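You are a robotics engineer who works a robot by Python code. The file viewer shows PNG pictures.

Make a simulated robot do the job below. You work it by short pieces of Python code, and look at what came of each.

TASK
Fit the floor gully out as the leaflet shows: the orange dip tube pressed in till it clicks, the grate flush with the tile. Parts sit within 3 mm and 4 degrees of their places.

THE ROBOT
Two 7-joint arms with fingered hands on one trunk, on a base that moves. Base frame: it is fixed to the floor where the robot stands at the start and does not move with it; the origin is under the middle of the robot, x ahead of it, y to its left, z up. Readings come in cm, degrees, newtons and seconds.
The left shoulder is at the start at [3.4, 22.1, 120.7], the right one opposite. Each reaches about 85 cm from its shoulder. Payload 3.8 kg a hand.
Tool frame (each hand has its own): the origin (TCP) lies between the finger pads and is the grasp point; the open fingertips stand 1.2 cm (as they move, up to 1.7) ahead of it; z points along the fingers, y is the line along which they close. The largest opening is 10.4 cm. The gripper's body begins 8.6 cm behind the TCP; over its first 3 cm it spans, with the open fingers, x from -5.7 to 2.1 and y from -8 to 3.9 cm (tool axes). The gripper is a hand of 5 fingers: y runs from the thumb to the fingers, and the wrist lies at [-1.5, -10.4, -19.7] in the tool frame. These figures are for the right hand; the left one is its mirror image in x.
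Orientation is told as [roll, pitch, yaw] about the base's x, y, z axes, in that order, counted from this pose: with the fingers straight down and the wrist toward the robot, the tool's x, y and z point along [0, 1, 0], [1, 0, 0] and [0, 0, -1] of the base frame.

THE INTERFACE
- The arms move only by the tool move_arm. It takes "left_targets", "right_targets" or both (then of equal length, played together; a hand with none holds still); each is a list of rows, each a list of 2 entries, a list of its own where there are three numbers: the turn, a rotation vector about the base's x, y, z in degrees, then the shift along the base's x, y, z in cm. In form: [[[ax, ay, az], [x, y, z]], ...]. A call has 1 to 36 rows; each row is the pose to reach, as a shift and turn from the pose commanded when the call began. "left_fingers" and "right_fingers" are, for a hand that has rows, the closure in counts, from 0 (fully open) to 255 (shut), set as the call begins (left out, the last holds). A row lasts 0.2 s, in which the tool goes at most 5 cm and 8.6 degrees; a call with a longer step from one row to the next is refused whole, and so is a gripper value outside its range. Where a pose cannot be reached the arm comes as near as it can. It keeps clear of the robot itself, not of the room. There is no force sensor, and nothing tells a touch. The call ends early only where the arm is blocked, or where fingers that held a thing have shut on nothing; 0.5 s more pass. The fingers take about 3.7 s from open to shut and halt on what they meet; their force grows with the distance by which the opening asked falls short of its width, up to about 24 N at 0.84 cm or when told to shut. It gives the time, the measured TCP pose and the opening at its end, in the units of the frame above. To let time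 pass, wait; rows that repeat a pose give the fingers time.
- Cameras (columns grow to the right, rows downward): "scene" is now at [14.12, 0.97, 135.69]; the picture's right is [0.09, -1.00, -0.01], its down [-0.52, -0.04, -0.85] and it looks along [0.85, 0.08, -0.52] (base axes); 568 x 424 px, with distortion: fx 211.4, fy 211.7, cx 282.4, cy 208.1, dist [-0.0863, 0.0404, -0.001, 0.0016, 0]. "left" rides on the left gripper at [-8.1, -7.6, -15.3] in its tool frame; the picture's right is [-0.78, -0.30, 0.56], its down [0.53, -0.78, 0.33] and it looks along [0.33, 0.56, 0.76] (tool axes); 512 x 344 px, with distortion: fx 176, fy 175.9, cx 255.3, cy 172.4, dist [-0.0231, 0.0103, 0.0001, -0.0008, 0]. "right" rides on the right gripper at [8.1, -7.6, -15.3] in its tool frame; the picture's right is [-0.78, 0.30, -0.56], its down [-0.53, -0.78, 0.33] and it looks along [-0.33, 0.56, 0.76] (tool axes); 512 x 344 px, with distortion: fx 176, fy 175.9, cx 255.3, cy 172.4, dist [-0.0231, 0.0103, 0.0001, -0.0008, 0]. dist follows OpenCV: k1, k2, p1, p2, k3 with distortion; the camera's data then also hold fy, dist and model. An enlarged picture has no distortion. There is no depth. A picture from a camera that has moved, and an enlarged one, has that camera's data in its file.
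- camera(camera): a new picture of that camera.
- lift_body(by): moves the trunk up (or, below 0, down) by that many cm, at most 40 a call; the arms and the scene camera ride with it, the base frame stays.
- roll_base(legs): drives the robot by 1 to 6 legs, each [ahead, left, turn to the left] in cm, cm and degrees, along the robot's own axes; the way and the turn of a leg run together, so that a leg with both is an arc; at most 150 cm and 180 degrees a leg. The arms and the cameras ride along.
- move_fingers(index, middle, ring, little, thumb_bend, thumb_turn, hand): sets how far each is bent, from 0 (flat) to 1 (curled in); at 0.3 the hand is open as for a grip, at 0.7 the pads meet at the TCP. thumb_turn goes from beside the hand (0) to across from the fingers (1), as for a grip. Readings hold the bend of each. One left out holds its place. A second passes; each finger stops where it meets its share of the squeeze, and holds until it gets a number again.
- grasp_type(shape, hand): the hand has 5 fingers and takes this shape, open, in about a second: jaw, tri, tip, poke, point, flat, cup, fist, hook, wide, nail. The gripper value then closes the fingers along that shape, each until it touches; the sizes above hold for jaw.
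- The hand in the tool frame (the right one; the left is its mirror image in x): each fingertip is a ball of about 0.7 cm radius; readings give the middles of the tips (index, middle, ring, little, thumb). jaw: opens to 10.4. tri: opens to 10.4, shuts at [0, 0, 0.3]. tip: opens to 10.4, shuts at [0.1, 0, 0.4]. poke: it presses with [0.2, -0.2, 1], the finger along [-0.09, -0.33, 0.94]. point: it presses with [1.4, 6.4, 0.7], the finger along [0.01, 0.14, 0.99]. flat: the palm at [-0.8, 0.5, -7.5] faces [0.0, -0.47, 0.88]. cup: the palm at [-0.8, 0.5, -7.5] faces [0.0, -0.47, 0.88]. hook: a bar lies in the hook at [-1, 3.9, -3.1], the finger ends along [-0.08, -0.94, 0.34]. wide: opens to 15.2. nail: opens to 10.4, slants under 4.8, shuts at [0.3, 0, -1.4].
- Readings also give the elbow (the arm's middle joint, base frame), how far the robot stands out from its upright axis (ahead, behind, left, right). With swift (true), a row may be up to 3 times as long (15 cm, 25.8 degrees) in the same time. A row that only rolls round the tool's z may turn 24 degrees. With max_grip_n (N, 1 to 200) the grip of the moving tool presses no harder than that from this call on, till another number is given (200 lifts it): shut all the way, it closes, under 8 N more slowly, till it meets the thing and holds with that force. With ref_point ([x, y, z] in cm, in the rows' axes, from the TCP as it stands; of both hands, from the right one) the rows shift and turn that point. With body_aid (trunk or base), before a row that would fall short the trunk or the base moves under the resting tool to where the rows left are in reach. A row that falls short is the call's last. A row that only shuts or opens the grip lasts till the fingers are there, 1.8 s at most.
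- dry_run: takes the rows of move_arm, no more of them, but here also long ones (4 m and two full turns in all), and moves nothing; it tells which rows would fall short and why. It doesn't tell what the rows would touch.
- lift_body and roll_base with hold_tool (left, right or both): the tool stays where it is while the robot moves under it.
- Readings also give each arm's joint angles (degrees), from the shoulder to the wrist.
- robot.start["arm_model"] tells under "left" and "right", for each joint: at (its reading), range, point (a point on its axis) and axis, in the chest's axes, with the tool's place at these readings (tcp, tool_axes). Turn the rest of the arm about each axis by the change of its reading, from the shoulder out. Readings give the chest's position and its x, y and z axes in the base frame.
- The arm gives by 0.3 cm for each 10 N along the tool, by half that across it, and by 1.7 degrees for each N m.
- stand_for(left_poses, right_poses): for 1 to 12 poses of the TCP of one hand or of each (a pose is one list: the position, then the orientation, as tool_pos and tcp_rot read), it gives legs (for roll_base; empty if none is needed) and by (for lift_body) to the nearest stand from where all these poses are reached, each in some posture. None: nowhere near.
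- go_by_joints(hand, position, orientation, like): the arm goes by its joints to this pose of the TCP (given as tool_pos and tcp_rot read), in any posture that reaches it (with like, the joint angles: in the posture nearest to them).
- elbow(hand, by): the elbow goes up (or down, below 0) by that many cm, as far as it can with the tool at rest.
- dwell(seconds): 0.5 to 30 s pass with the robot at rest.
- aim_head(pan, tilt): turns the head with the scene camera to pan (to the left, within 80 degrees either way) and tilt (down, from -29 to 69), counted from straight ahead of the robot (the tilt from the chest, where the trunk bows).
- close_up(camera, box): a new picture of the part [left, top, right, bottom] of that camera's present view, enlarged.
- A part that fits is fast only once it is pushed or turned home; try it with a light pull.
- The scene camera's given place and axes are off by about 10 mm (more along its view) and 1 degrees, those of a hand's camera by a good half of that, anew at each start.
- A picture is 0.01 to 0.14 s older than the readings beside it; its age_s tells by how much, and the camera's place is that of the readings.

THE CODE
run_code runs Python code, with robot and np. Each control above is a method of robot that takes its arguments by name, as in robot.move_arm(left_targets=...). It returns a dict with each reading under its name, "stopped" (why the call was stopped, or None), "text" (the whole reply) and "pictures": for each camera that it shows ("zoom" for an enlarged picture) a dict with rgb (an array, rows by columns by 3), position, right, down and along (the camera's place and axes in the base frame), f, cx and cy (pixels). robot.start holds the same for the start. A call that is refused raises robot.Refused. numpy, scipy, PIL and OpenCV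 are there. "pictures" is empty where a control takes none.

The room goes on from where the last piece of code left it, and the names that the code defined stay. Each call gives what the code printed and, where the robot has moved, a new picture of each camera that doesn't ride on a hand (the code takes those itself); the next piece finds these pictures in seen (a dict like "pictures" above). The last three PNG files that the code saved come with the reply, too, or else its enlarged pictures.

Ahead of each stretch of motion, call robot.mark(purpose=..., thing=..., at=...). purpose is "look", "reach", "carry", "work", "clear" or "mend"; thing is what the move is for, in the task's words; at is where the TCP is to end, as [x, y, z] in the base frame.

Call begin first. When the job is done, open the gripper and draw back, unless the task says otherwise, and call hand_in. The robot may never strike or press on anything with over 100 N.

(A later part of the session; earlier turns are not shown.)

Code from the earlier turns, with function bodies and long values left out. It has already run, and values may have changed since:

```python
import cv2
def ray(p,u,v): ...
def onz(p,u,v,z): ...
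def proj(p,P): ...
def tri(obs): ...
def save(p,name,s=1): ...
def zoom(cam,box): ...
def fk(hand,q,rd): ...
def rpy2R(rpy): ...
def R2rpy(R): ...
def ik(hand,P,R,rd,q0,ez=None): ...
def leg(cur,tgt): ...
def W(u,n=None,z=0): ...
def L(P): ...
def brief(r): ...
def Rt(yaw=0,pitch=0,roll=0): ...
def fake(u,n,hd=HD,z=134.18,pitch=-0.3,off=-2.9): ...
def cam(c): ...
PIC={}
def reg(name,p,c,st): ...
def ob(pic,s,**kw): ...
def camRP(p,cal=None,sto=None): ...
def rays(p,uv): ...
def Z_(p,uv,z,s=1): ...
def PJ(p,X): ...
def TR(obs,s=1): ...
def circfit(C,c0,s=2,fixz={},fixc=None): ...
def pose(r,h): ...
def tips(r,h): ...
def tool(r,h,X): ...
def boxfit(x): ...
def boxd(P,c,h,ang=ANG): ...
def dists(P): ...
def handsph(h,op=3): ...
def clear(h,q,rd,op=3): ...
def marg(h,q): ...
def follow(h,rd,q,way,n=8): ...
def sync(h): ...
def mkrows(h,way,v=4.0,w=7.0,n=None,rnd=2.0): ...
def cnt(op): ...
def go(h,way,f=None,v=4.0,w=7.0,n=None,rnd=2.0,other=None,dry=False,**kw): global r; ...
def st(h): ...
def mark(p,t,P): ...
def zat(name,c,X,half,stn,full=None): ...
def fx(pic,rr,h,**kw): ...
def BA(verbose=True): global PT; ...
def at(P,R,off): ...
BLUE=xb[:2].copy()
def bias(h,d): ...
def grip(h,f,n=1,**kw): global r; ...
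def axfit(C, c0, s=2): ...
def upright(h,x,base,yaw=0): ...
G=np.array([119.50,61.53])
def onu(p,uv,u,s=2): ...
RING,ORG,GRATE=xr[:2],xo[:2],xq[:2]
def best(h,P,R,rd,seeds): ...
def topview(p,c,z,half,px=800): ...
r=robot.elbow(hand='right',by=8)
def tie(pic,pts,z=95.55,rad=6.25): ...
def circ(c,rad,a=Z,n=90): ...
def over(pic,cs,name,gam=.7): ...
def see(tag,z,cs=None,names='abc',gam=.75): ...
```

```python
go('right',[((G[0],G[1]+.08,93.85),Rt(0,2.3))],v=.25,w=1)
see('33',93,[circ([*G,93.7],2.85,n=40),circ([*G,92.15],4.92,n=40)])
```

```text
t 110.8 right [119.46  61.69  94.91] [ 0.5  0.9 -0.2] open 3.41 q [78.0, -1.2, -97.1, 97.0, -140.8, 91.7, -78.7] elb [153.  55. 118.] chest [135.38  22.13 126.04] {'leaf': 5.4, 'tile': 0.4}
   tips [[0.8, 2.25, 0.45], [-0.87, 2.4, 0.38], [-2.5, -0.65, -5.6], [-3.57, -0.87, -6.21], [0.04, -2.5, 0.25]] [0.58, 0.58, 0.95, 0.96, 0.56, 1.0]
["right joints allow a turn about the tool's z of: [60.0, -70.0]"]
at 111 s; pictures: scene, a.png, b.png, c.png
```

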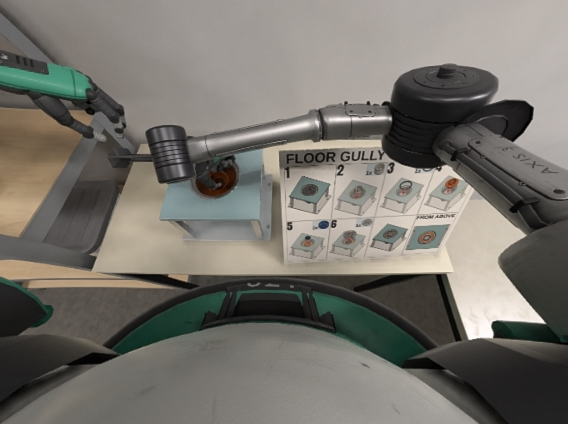

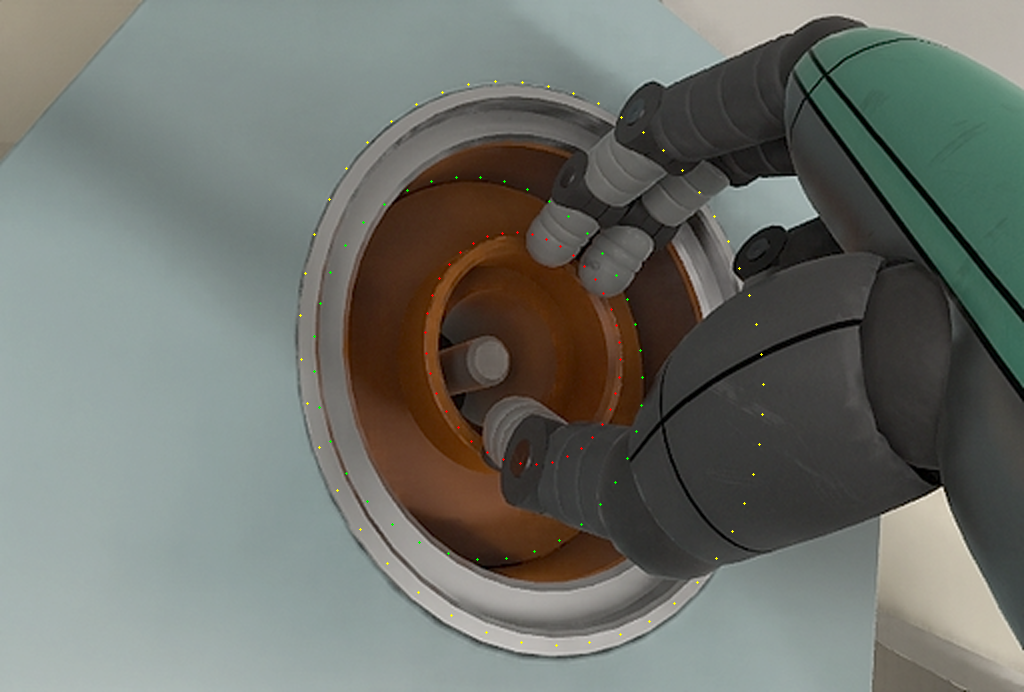

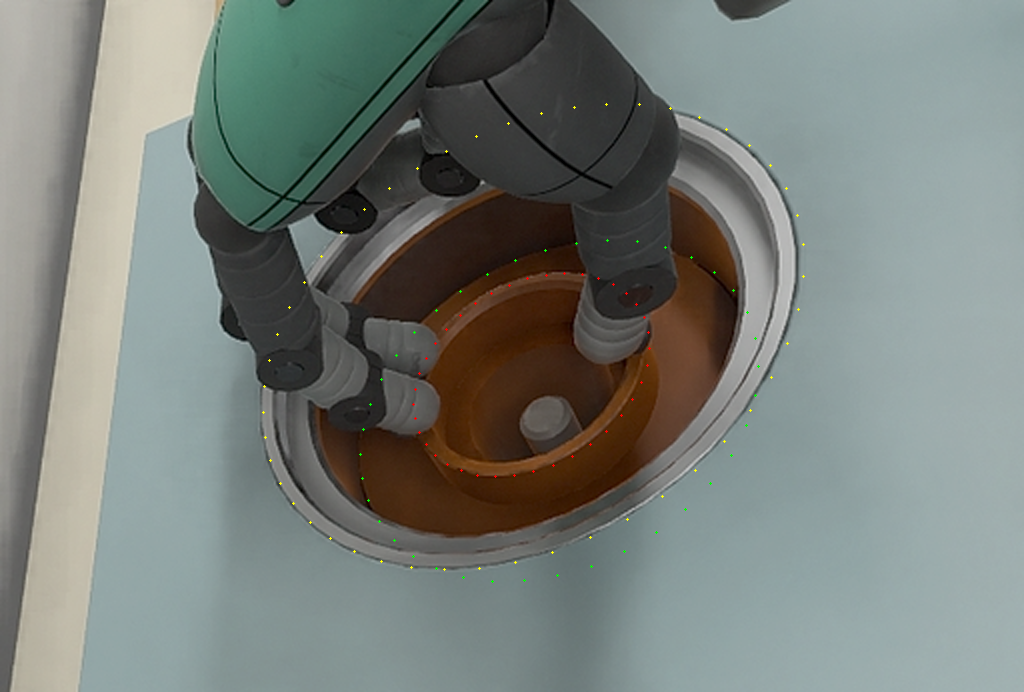

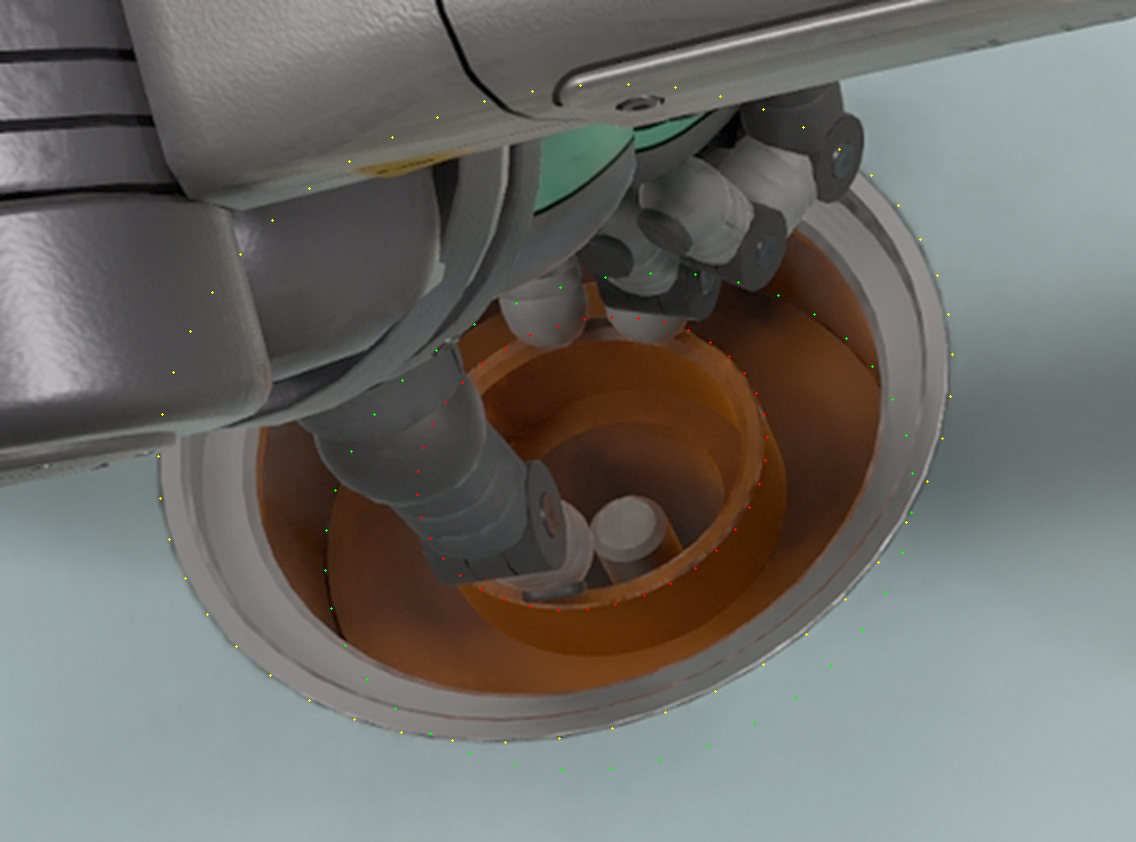

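```python
def shift(p1,p2,box,m=14):
    a=cv2.resize(PIC[p1]['rgb'],None,fx=4,fy=4,interpolation=cv2.INTER_CUBIC).astype(np.float32);b=cv2.resize(PIC[p2]['rgb'],None,fx=4,fy=4,interpolation=cv2.INTER_CUBIC).astype(np.float32)
    l,t,rr,bb=[2*k for k in box];m*=2
    g=lambda im:cv2.GaussianBlur(im,(0,0),2)-cv2.GaussianBlur(im,(0,0),8)
    res=cv2.matchTemplate(g(b)[t-m:bb+m,l-m:rr+m],g(a)[t:bb,l:rr],cv2.TM_CCOEFF_NORMED);_,mx,_,loc=cv2.minMaxLoc(res);return (np.array(loc)-m)/2
def sink(tag,ref='31'):
    for c,fixed,mov in (('l',[290,480,640,575],[455,452,600,490]),('s',[600,490,665,545],[690,340,780,500])):
        d=shift(c+ref,c+tag,mov)-shift(c+ref,c+tag,fixed);k=(PJ(PIC[c+ref],[*G,93])-PJ(PIC[c+ref],[*G,94]))[0]*2
        print(tag,c,d,'sink cm %.2f'%(d@k/(k@k)))
sink('32');sink('33')
```

```text
32 l [-1.5  3. ] sink cm 0.08
32 s [-0.5  0. ] sink cm -0.01
33 l [2. 2.] sink cm 0.11
33 s [0. 5.] sink cm 0.12
at 111 s; pictures: none, as the robot has not moved
```

```python
go('right',[((G[0],G[1]-.02,93.45),Rt(0,2.6))],v=.25,w=1)
see('34',93,names='ddd');sink('34')
go('right',[((*G,95.2),Rt(0)),((*G,97.6),Rt(0))],v=1,w=1.5,rnd=0)
see('35',93,[circ([*G,93.7],2.85,n=40),circ([*G,92.15],4.92,n=40)]);sink('35')
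```

```text
t 111.7 right [119.49  61.57  95.08] [ 0.4  0.4 -0.1] open 3.58 q [78.0, -1.3, -97.3, 97.0, -141.1, 91.8, -78.4] elb [153.  55. 118.] chest [135.44  22.1  126.14] {'leaf': 5.5, 'tile': 0.5}
   tips [[0.94, 2.39, 0.44], [-0.87, 2.4, 0.38], [-2.5, -0.65, -5.6], [-3.57, -0.87, -6.21], [0.04, -2.5, 0.25]] [0.57, 0.57, 0.95, 0.96, 0.56, 1.0]
["right joints allow a turn about the tool's z of: [60.0, -70.0]"]
34 l [1.  2.5] sink cm 0.11
34 s [0. 5.] sink cm 0.12
t 113.3 right [119.58  61.49  97.59] [-0.1 -0.1  0.1] open 3.69 q [79.7, -1.1, -94.8, 99.3, -139.6, 95.0, -79.4] elb [154.  55. 119.] chest [135.29  22.27 126.17] {'tile': 3.0}
   tips [[0.75, 2.47, 0.38], [-0.85, 2.48, 0.38], [-2.5, -0.65, -5.6], [-3.57, -0.87, -6.21], [-0.06, -2.6, 0.33]] [0.56, 0.56, 0.95, 0.96, 0.56, 1.0]
["right joints allow a turn about the tool's z of: [60.0, -80.0]"]
35 l [1. 2.] sink cm 0.09
35 s [0.  5.5] sink cm 0.13
at 113 s; pictures: scene, a.png, b.png, c.png
```

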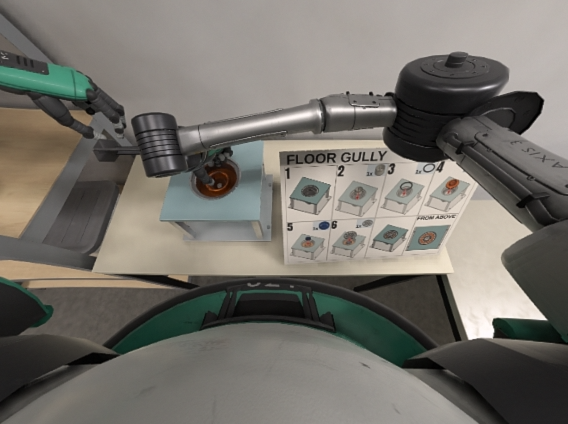

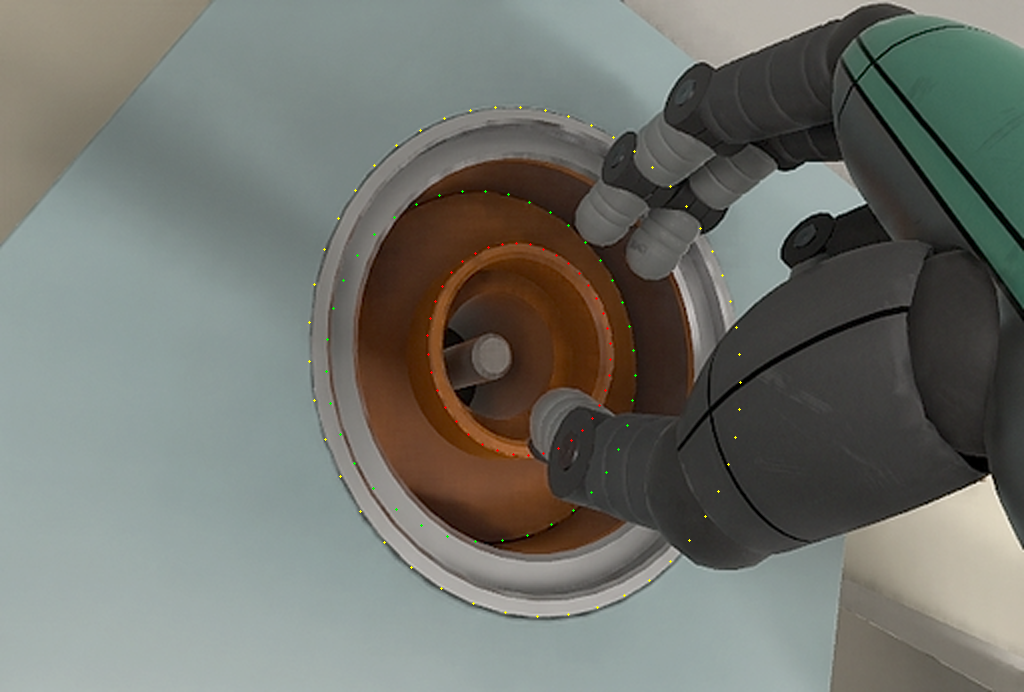

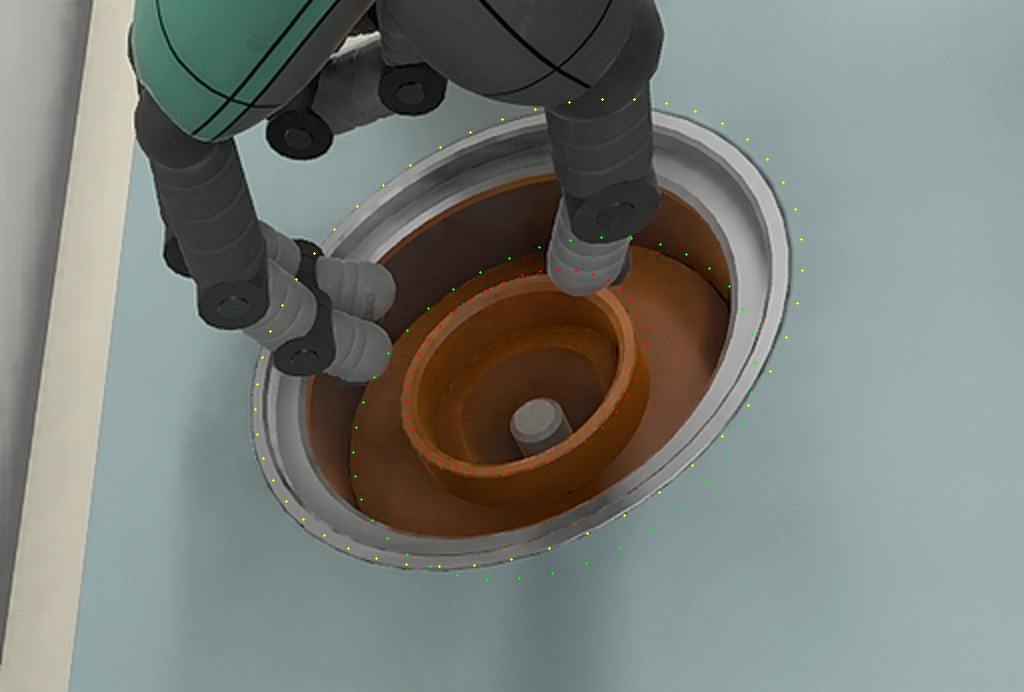

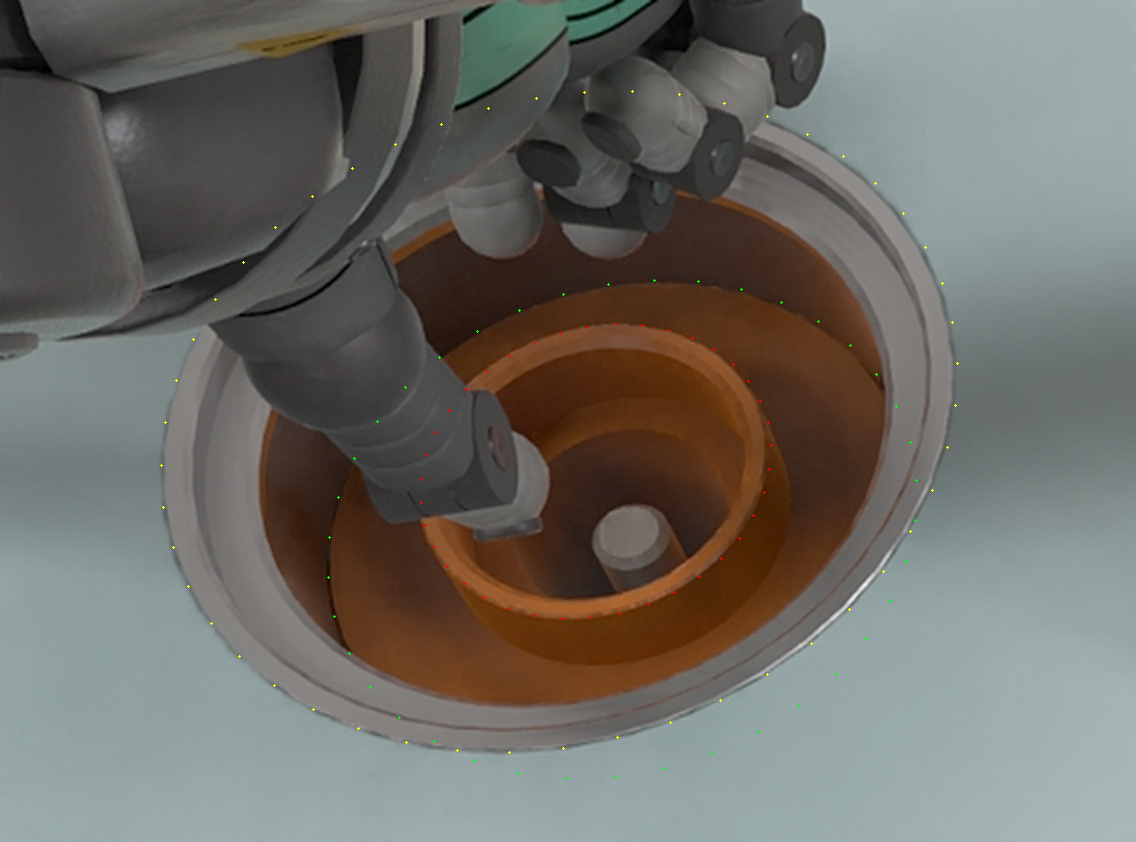

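```python
mark('work','orange dip tube',[*G,93.8])
r=robot.grasp_type(shape='tip',hand='right');st('right')
go('right',[((*G,97.1),Rt(0,1))],f=cnt(5.6),n=7)
go('right',[((*G,95.0),Rt(0,1))],v=.7)
r36=r
see('36',93)
```

```text
t 114.2 right [119.56  61.48  97.59] [-0.1 -0.1  0.1] open 9.72 q [79.7, -1.2, -94.9, 99.3, -139.6, 95.0, -79.4] elb [154.  55. 119.] chest [135.27  22.26 126.17] {'tile': 2.9}
   tips [[0.29, 5.72, 0.27], [-0.99, -0.36, -4.49], [-2.5, -0.65, -5.6], [-3.57, -0.87, -6.21], [0.01, -5.78, 0.18]] [0.32, 0.91, 0.95, 0.96, 0.31, 0.96]
t 115.9 right [119.55  61.58  97.08] [-0.1  1.  -0.1] open 5.56 q [79.3, -1.0, -94.9, 98.6, -139.1, 94.3, -79.9] elb [154.  55. 119.] chest [135.27  22.27 126.17] {'leaf': 6.0, 'tile': 2.5}
   tips [[-0.03, 3.43, 0.44], [-0.84, -0.41, -4.79], [-2.5, -0.65, -5.6], [-3.67, -0.8, -6.22], [0.01, -3.62, 0.33]] [0.49, 0.93, 0.95, 0.96, 0.47, 1.0]
["right joints allow a turn about the tool's z of: [60.0, -70.0]"]
t 117.3 right [119.54  61.47  94.97] [-0.1  1.  -0.1] open 5.64 q [77.9, -1.3, -97.1, 97.3, -140.6, 92.4, -78.9] elb [153.  54. 118.] chest [135.28  22.27 126.17] {'leaf': 5.4, 'tile': 0.4}
   tips [[-0.05, 3.49, 0.43], [-0.84, -0.41, -4.79], [-2.5, -0.65, -5.6], [-3.67, -0.8, -6.22], [0.01, -3.62, 0.33]] [0.48, 0.93, 0.95, 0.96, 0.48, 1.0]
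["right joints allow a turn about the tool's z of: [60.0, -80.0]"]
at 117 s; pictures: scene, a.png, b.png, c.png
```

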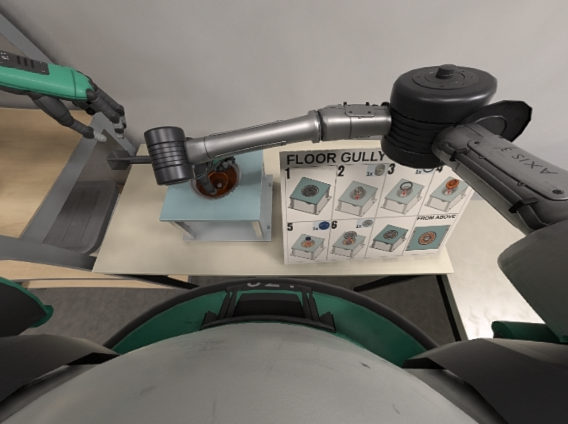

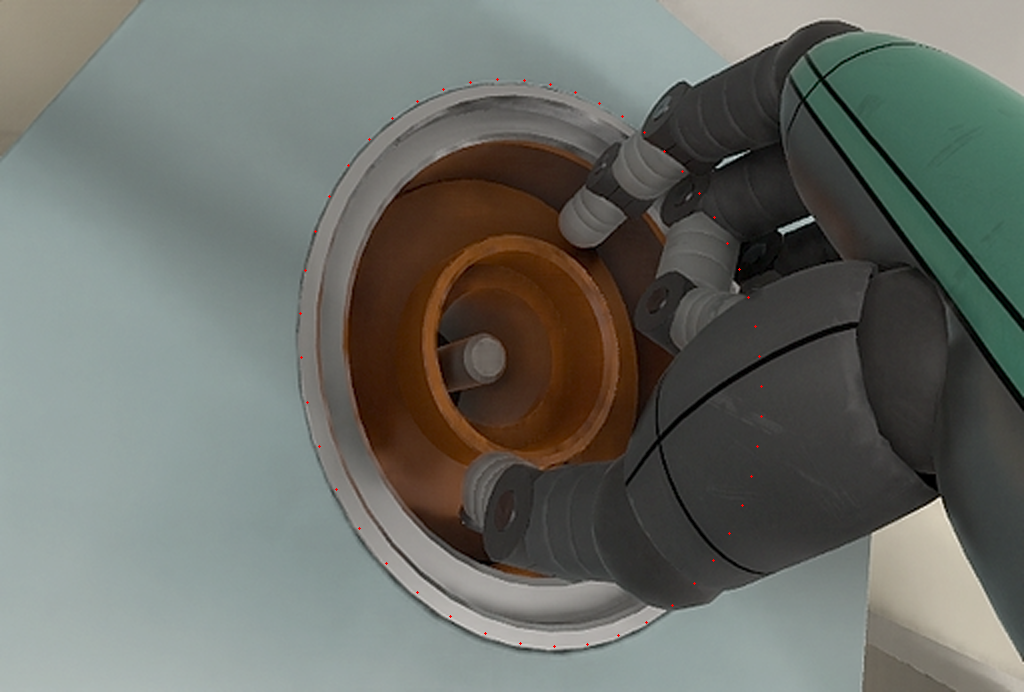

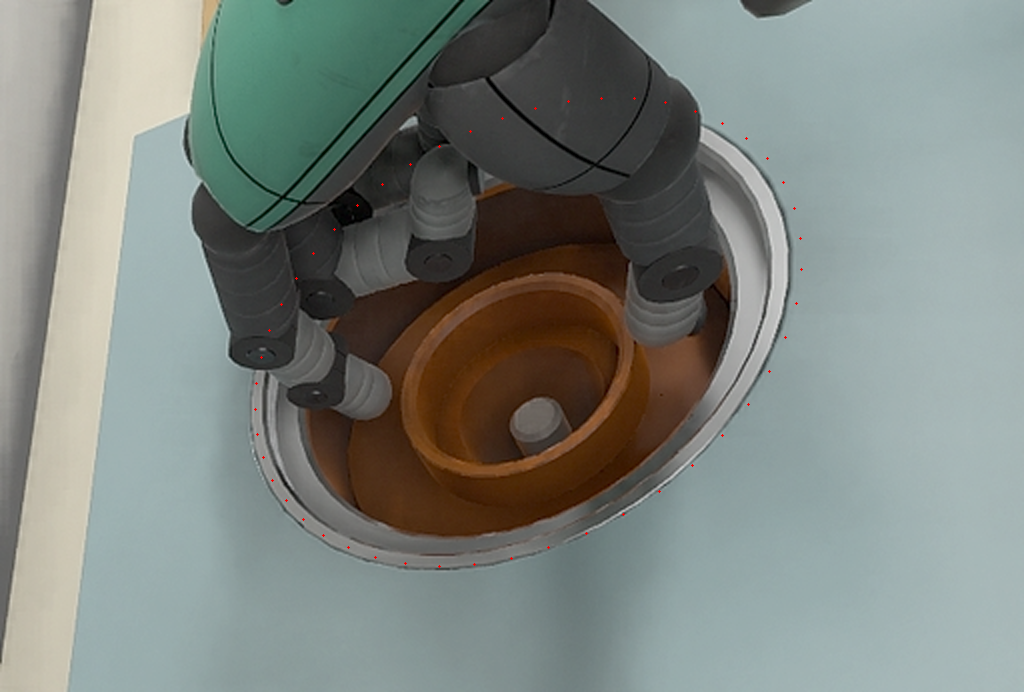

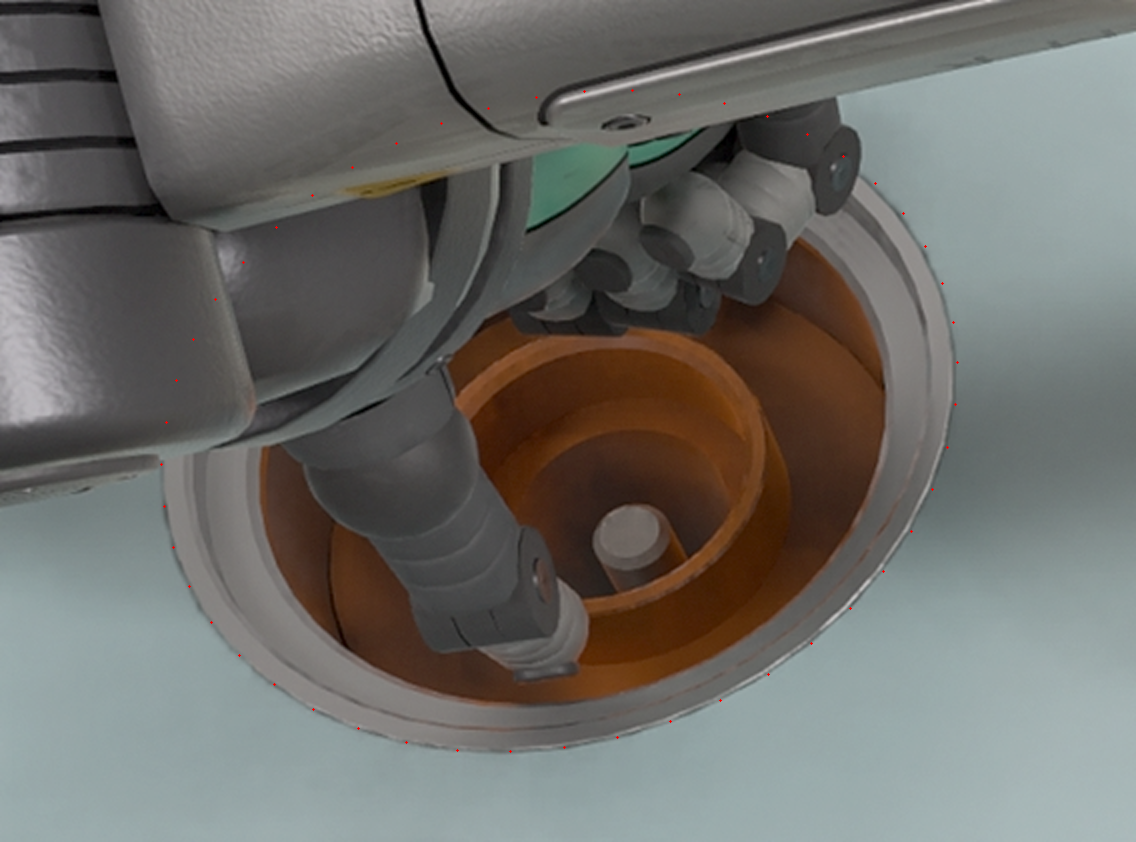

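```python
go('right',[((G[0],G[1]+.03,93.65),Rt(0,1))],f=cnt(5.3),v=.35)
zc=r['right_tool_pos'][2]
if zc<93.95:
    grip('right',255,max_grip_n=4)
    see('37',93,names='ddd');sink('37')
    go('right',[((G[0],G[1]+.03,94.05),Rt(0,1))],v=.2)
see('38',93);sink('38')
```

```text
t 119.0 right [119.5   61.64  93.69] [-0.1  1.  -0.1] open 5.29 q [77.0, -1.5, -98.5, 96.5, -141.7, 91.2, -78.3] elb [154.  54. 118.] chest [135.28  22.27 126.17] {'leaf': 5.0, 'tile': -0.9}
   tips [[0.05, 3.31, 0.42], [-0.84, -0.41, -4.79], [-2.48, -0.74, -5.67], [-3.56, -0.8, -6.3], [0.03, -3.41, 0.37]] [0.49, 0.94, 0.96, 0.97, 0.49, 1.0]
["right joints allow a turn about the tool's z of: [60.0, -80.0]"]
t 119.6 right [119.49  61.64  93.7 ] [-0.1  1.  -0.1] open 5.2 q [77.0, -1.5, -98.5, 96.5, -141.7, 91.2, -78.3] elb [154.  54. 118.] chest [135.27  22.26 126.17] {'leaf': 5.0, 'tile': -0.9}
   tips [[0.05, 3.31, 0.42], [-0.93, -0.45, -5.38], [-2.56, -0.69, -6.2], [-3.59, -0.6, -6.73], [0.03, -3.41, 0.37]] [0.49, 0.97, 0.99, 1.0, 0.51, 1.0]
["right joints allow a turn about the tool's z of: [60.0, -80.0]"]
37 l [0.5 3. ] sink cm 0.11
37 s [0.5 6.5] sink cm 0.16
t 120.5 right [119.54  61.42  93.72] [0.  1.1 0.1] open 5.16 q [77.2, -1.4, -98.4, 96.6, -141.4, 91.3, -78.3] elb [154.  54. 118.] chest [135.26  22.3  126.16] {'leaf': 5.0, 'tile': -0.8}
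   tips [[0.05, 3.31, 0.42], [-0.87, -0.41, -5.42], [-2.55, -0.6, -6.24], [-3.55, -0.65, -6.77], [0.03, -3.41, 0.37]] [0.49, 0.98, 1.0, 1.0, 0.51, 1.0]
["right joints allow a turn about the tool's z of: [60.0, -80.0]"]
38 l [1.5 2.5] sink cm 0.12
38 s [0.5 6.5] sink cm 0.16
at 121 s; pictures: scene, a.png, b.png, c.png
```

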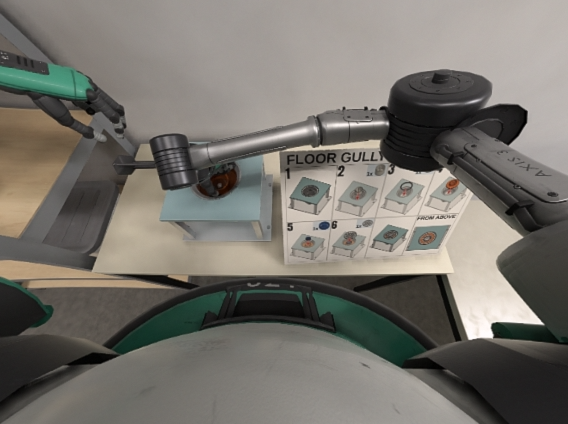

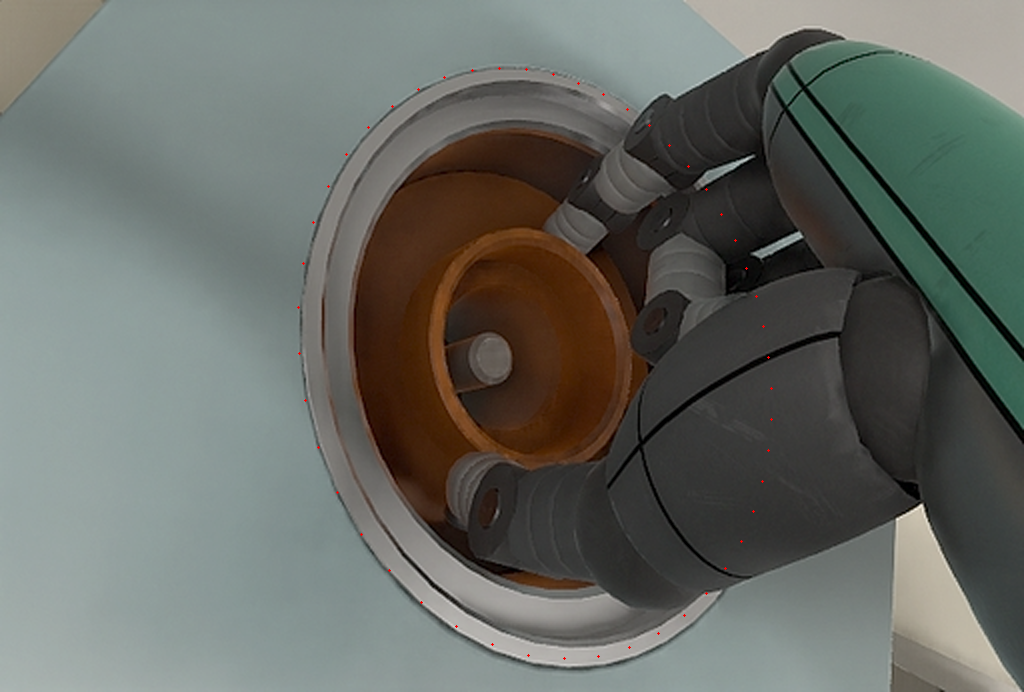

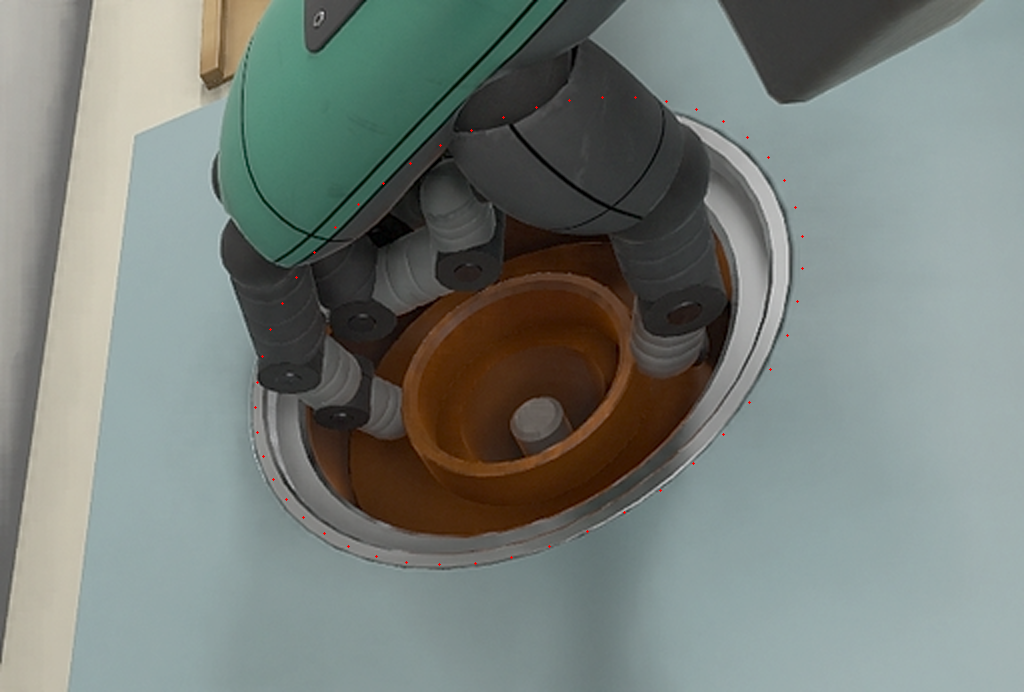

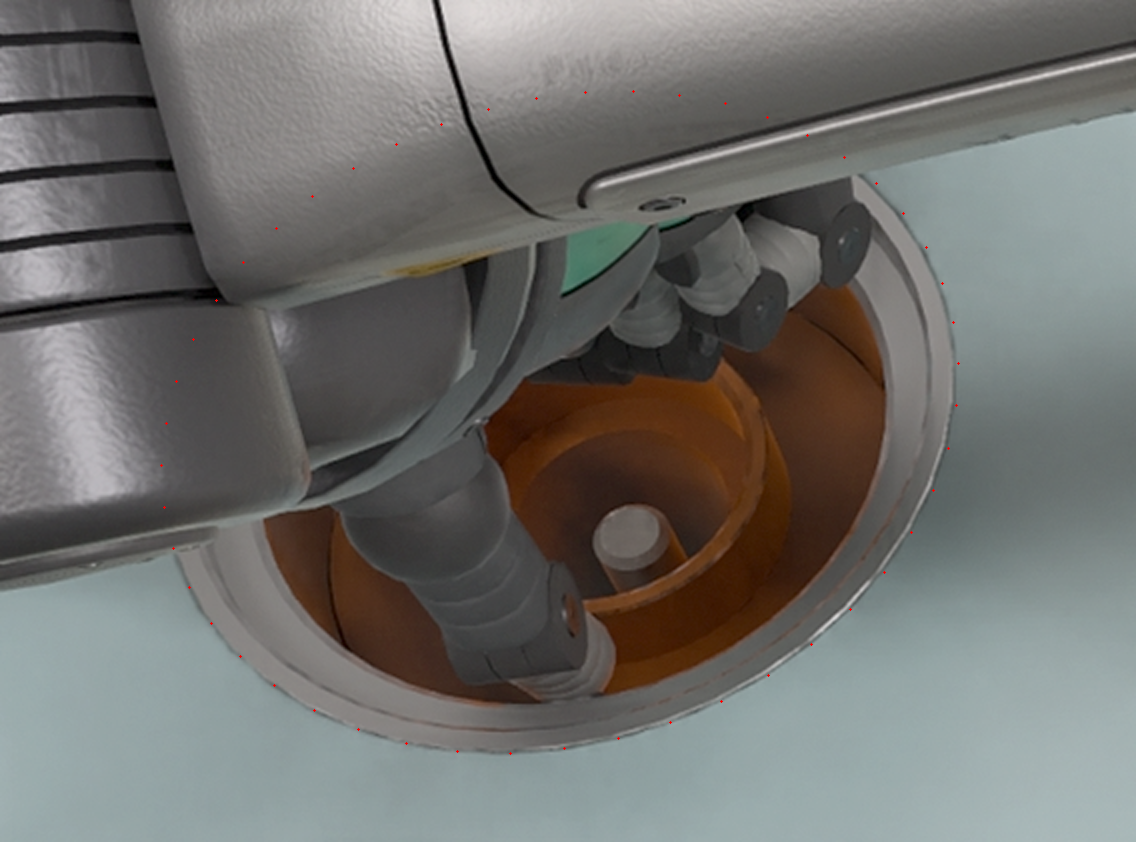

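```python
go('right',[((G[0],G[1]+.03,94.35),Rt(0,1))],v=.2)
see('39',93,names='dbd');sink('39')
print(shift('l37','l39',[645,285,730,335]),shift('l37','l38',[645,285,730,335]))
```

```text
t 121.4 right [119.54  61.57  94.3 ] [-0.2  1.   0.1] open 5.09 q [77.6, -1.4, -97.9, 96.8, -141.1, 91.6, -78.5] elb [154.  54. 118.] chest [135.28  22.27 126.17] {'leaf': 5.2, 'tile': -0.2}
   tips [[0.05, 3.31, 0.42], [-0.87, -0.41, -5.42], [-2.55, -0.6, -6.24], [-3.55, -0.65, -6.77], [0.03, -3.41, 0.37]] [0.49, 0.98, 1.0, 1.0, 0.51, 1.0]
["right joints allow a turn about the tool's z of: [60.0, -70.0]"]
39 l [1.  2.5] sink cm 0.11
39 s [1. 6.] sink cm 0.15
[ -7.5 -14. ] [-0.5 -5. ]
at 121 s; pictures: scene, b.png, d.png
```

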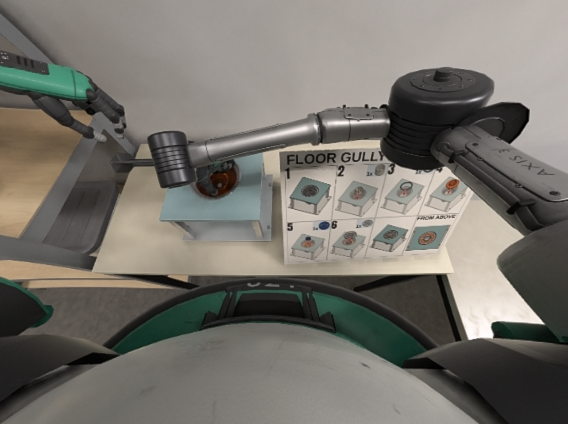

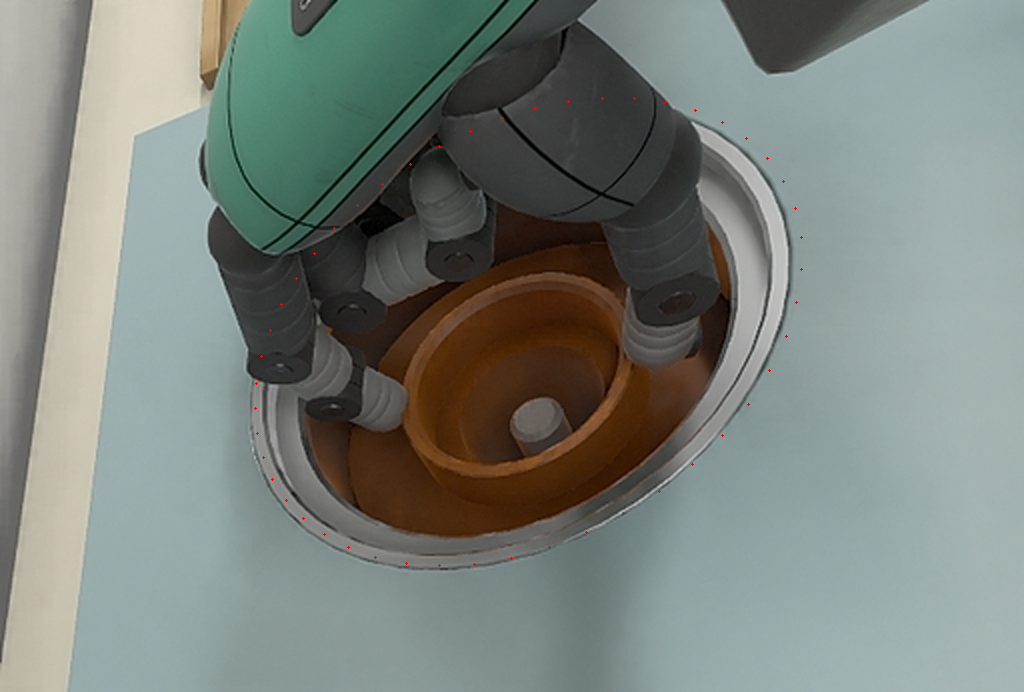

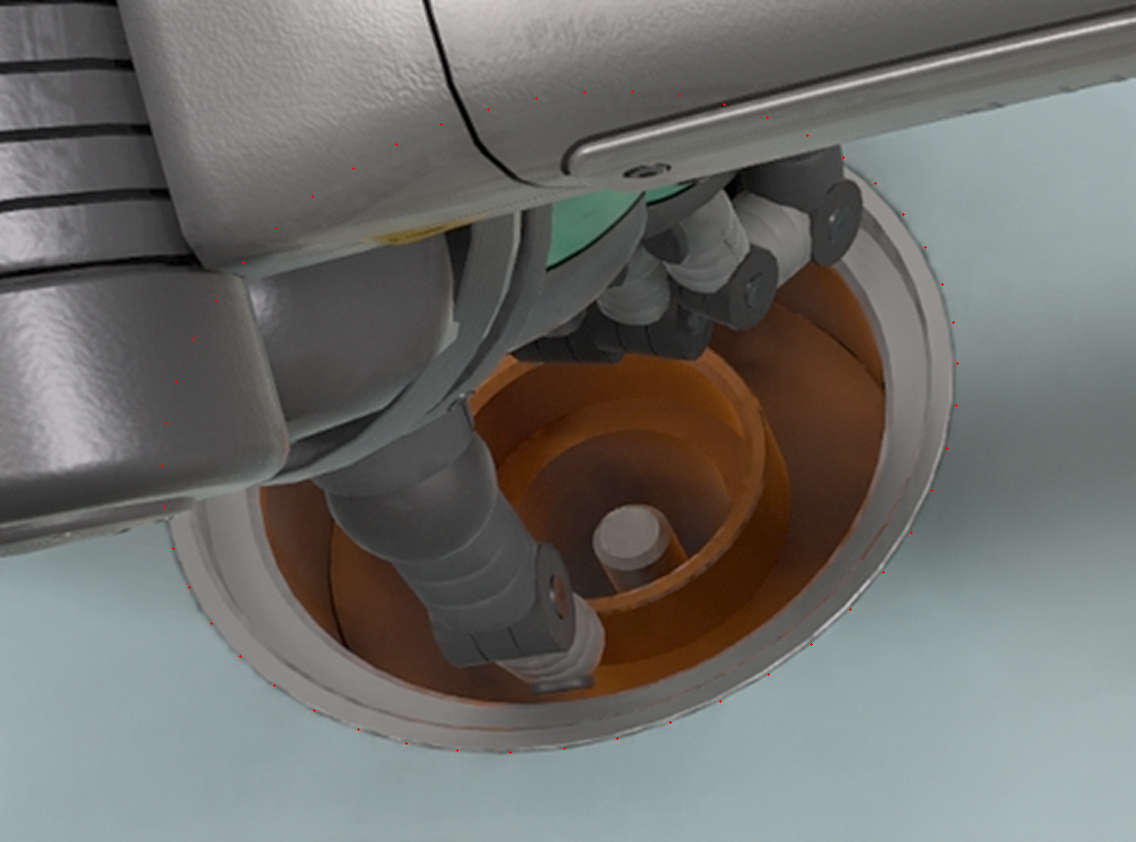

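```python
p=reg('lf',zoom('scene',[405,220,455,260]),'scene','s39');save(p,'a.png',2)
im1=topview(PIC['l6b'],BLUE,80.25,3,600);im2=topview(PIC['rg'],GRATE,80.7,6,600);save(np.hstack([(255*(im1/255)**.6).astype(np.uint8),im2]),'b.png')
Rb=Rt(-95)
follow('left',r,r['left_joint angles'],[((112,78,101),Rt(-90)),((*BLUE,92),Rb),((*BLUE,84),Rb),((*BLUE,81.5),Rb)],4)
Rq=Rt(-80)
follow('right',r,r['right_joint angles'],[((*G,100),Rt(0)),((128,75,103),Rt(-20)),((150,77,103),Rt(-55)),((*GRATE,98),Rq),((*GRATE,82),Rq)],4);
```

```text
[112.  78. 101.] err 0.0 [  53.   29.  -21.   67.   74. -103.  -73.] elb [100.  48. 111.] {'wall': 4.1}
   [114.55  79.43  92.  ] err 0.0 [ 53.  22. -26.  53.  71. -95. -86.] elb [103.  49. 111.] {'wall': 1.8, 'tile': 4.9}
   [114.55  79.43  84.  ] err 0.0 [ 53.  18. -27.  37.  69. -87. -97.] elb [105.  50. 110.] {'tile': 3.6, 'wall': 1.8}
   [114.55  79.43  81.5 ] err 0.0 [  55.   15.  -28.   28.   69.  -84. -103.] elb [107.  50. 111.] {'tile': 1.6, 'wall': 1.8}
   [119.5   61.53 100.  ] err 0.0 [  82.   -1.  -93.  100. -137.   97.  -80.] elb [154.  55. 121.] {'leaf': 5.7, 'tile': 1.2}
   [128.  75. 103.] err 0.0 [  85.    6.  -88.   85. -134.   96.  -83.] elb [157.  56. 122.] {}
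   [150.  77. 103.] err 0.0 [  83.   32.  -84.   96. -132.  108.  -68.] elb [170.  52. 122.] {}
   [172.09  78.55  98.  ] err 0.0 [  78.   51.  -84.   85. -132.  100.  -67.] elb [178.  47. 121.] {'wall': 2.2}
   [172.09  78.55  82.  ] err 0.0 [  65.   41.  -89.   68. -138.   83.  -61.] elb [174.  48. 115.] {'wall': 2.2, 'leaf': -1.6}
at 121 s; pictures: a.png, b.png
```

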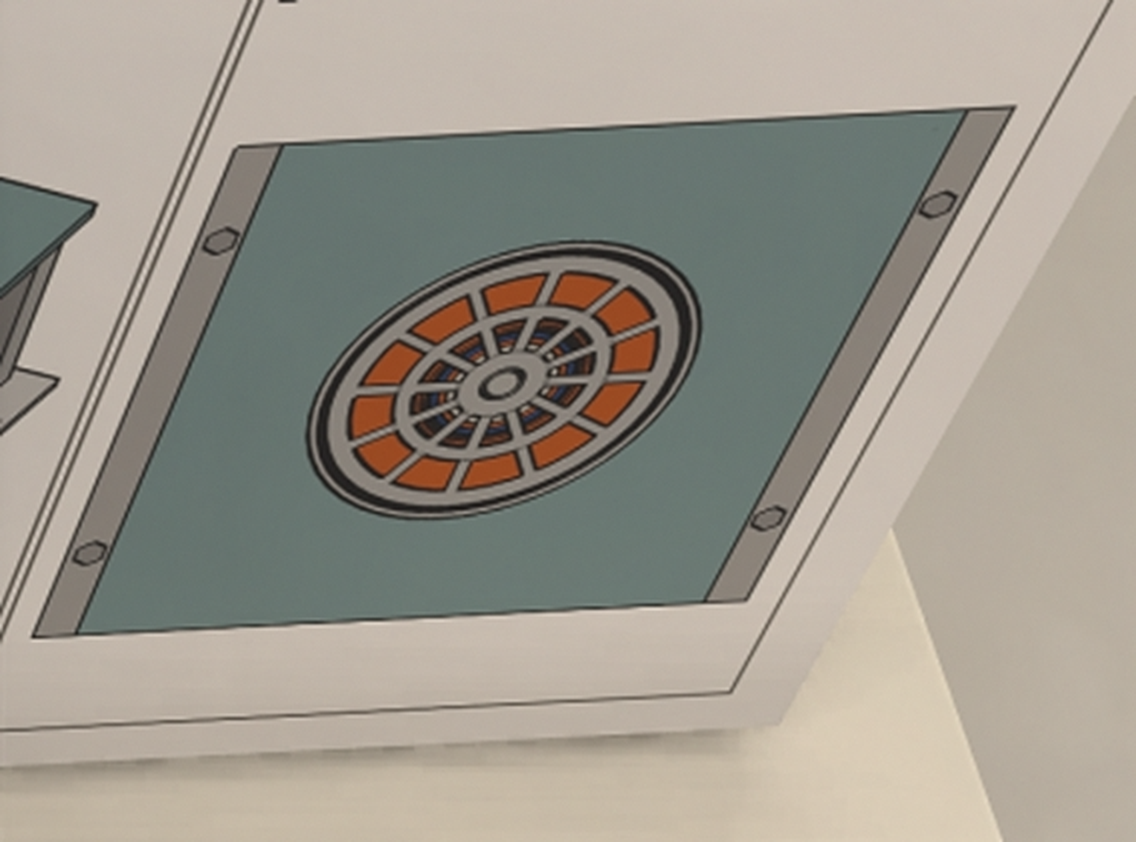

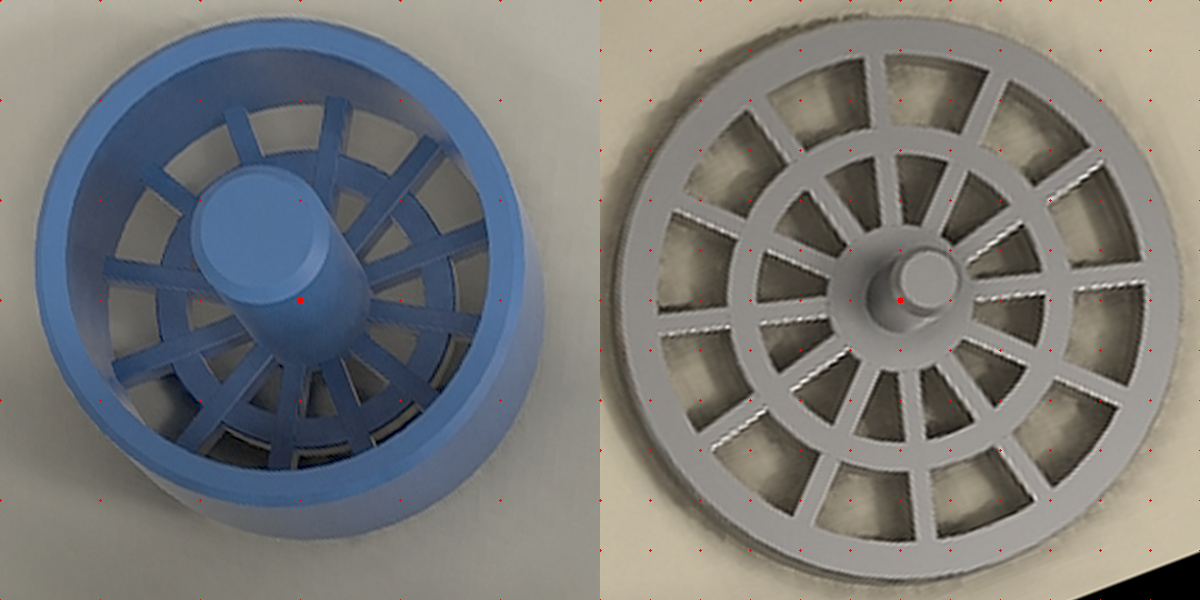

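```python
mark('clear','orange dip tube',[*G,98])
go('right',[((*G,98),Rt(0))],f=cnt(5.6),v=1)
Rb=Rt(-90);sync('left');mark('reach','blue sieve',[*BLUE,81.5])
go('left',[((110,77.5,103),Rt(-85)),((*BLUE,96),Rb),((*BLUE,85),Rb)],f=cnt(5.6),other=([((120,62.5,101),Rt(0)),((129,75,103),Rt(-20)),((150,77,103),Rt(-55)),((*GRATE,97),Rq)],None))
r40=r
p=zat('l40','left',[[*BLUE,82.5]],60,'l40');save(p,'a.png',2)
save(topview(p,L(r['left_tool_pos']),81.45,4),'b.png')
follow('left',r,r['left_joint angles'],[((*BLUE,81.5),Rb)],4);go('left',[((*BLUE,81.5),Rb)],dry=True)
```

```text
t 122.8 right [119.46  61.37  97.96] [0.1 0.1 0.1] open 5.75 q [80.2, -1.2, -94.4, 99.9, -139.1, 95.6, -79.2] elb [154.  55. 119.] chest [135.31  22.26 125.93] {'tile': 3.3}
   tips [[0.06, 3.46, 0.41], [-0.88, -0.42, -4.75], [-2.38, -0.67, -5.59], [-3.62, -0.85, -6.22], [-0.04, -3.59, 0.26]] [0.48, 0.93, 0.95, 0.97, 0.46, 1.0]
["right joints allow a turn about the tool's z of: [60.0, -80.0]"]
t 126.6 left [114.64  79.51  84.8 ] [ -0.1   0.  -89.9] open 5.25 q [50.1, 20.6, -28.0, 44.7, 71.1, -85.0, -89.9] elb [104.  49. 109.] chest [135.34  22.43 126.04] {'tile': 4.0, 'wall': 2.5}
   tips [[-0.9, 3.43, 0.36], [0.83, 3.52, 0.42], [2.5, -0.68, -5.55], [3.62, -0.91, -6.2], [0.07, -3.45, 0.3]] [0.49, 0.49, 0.95, 0.96, 0.5, 1.0]
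t 126.6 right [172.04  78.71  96.86] [ -0.3   0.1 -79.6] open 5.75 q [83.8, 50.7, -92.9, 84.4, -127.9, 96.0, -64.6] elb [178.  47. 123.] chest [135.34  22.43 126.04] {'wall': 2.0}
   tips [[0.06, 3.46, 0.41], [-0.88, -0.42, -4.75], [-2.38, -0.67, -5.59], [-3.62, -0.85, -6.22], [-0.04, -3.59, 0.26]] [0.48, 0.93, 0.95, 0.96, 0.46, 1.0]
["left joints allow a turn about the tool's z of: [10.0, -210.0]", "right joints allow a turn about the tool's z of: [70.0, -90.0]"]
   [114.55  79.43  81.5 ] err 0.0 [ 51.  18. -29.  37.  71. -82. -95.] elb [105.  49. 109.] {'tile': 1.1, 'wall': 2.5}
every row is in reach
left fingertips at the last pose, as now bent (base frame): [[141.7, 5.4, 80.9], [142.7, 6.8, 80.9], [140.0, 10.4, 87.0], [140.4, 11.6, 87.6], [136.3, 9.8, 81.1]]
at 127 s; pictures: scene, a.png, b.png
```

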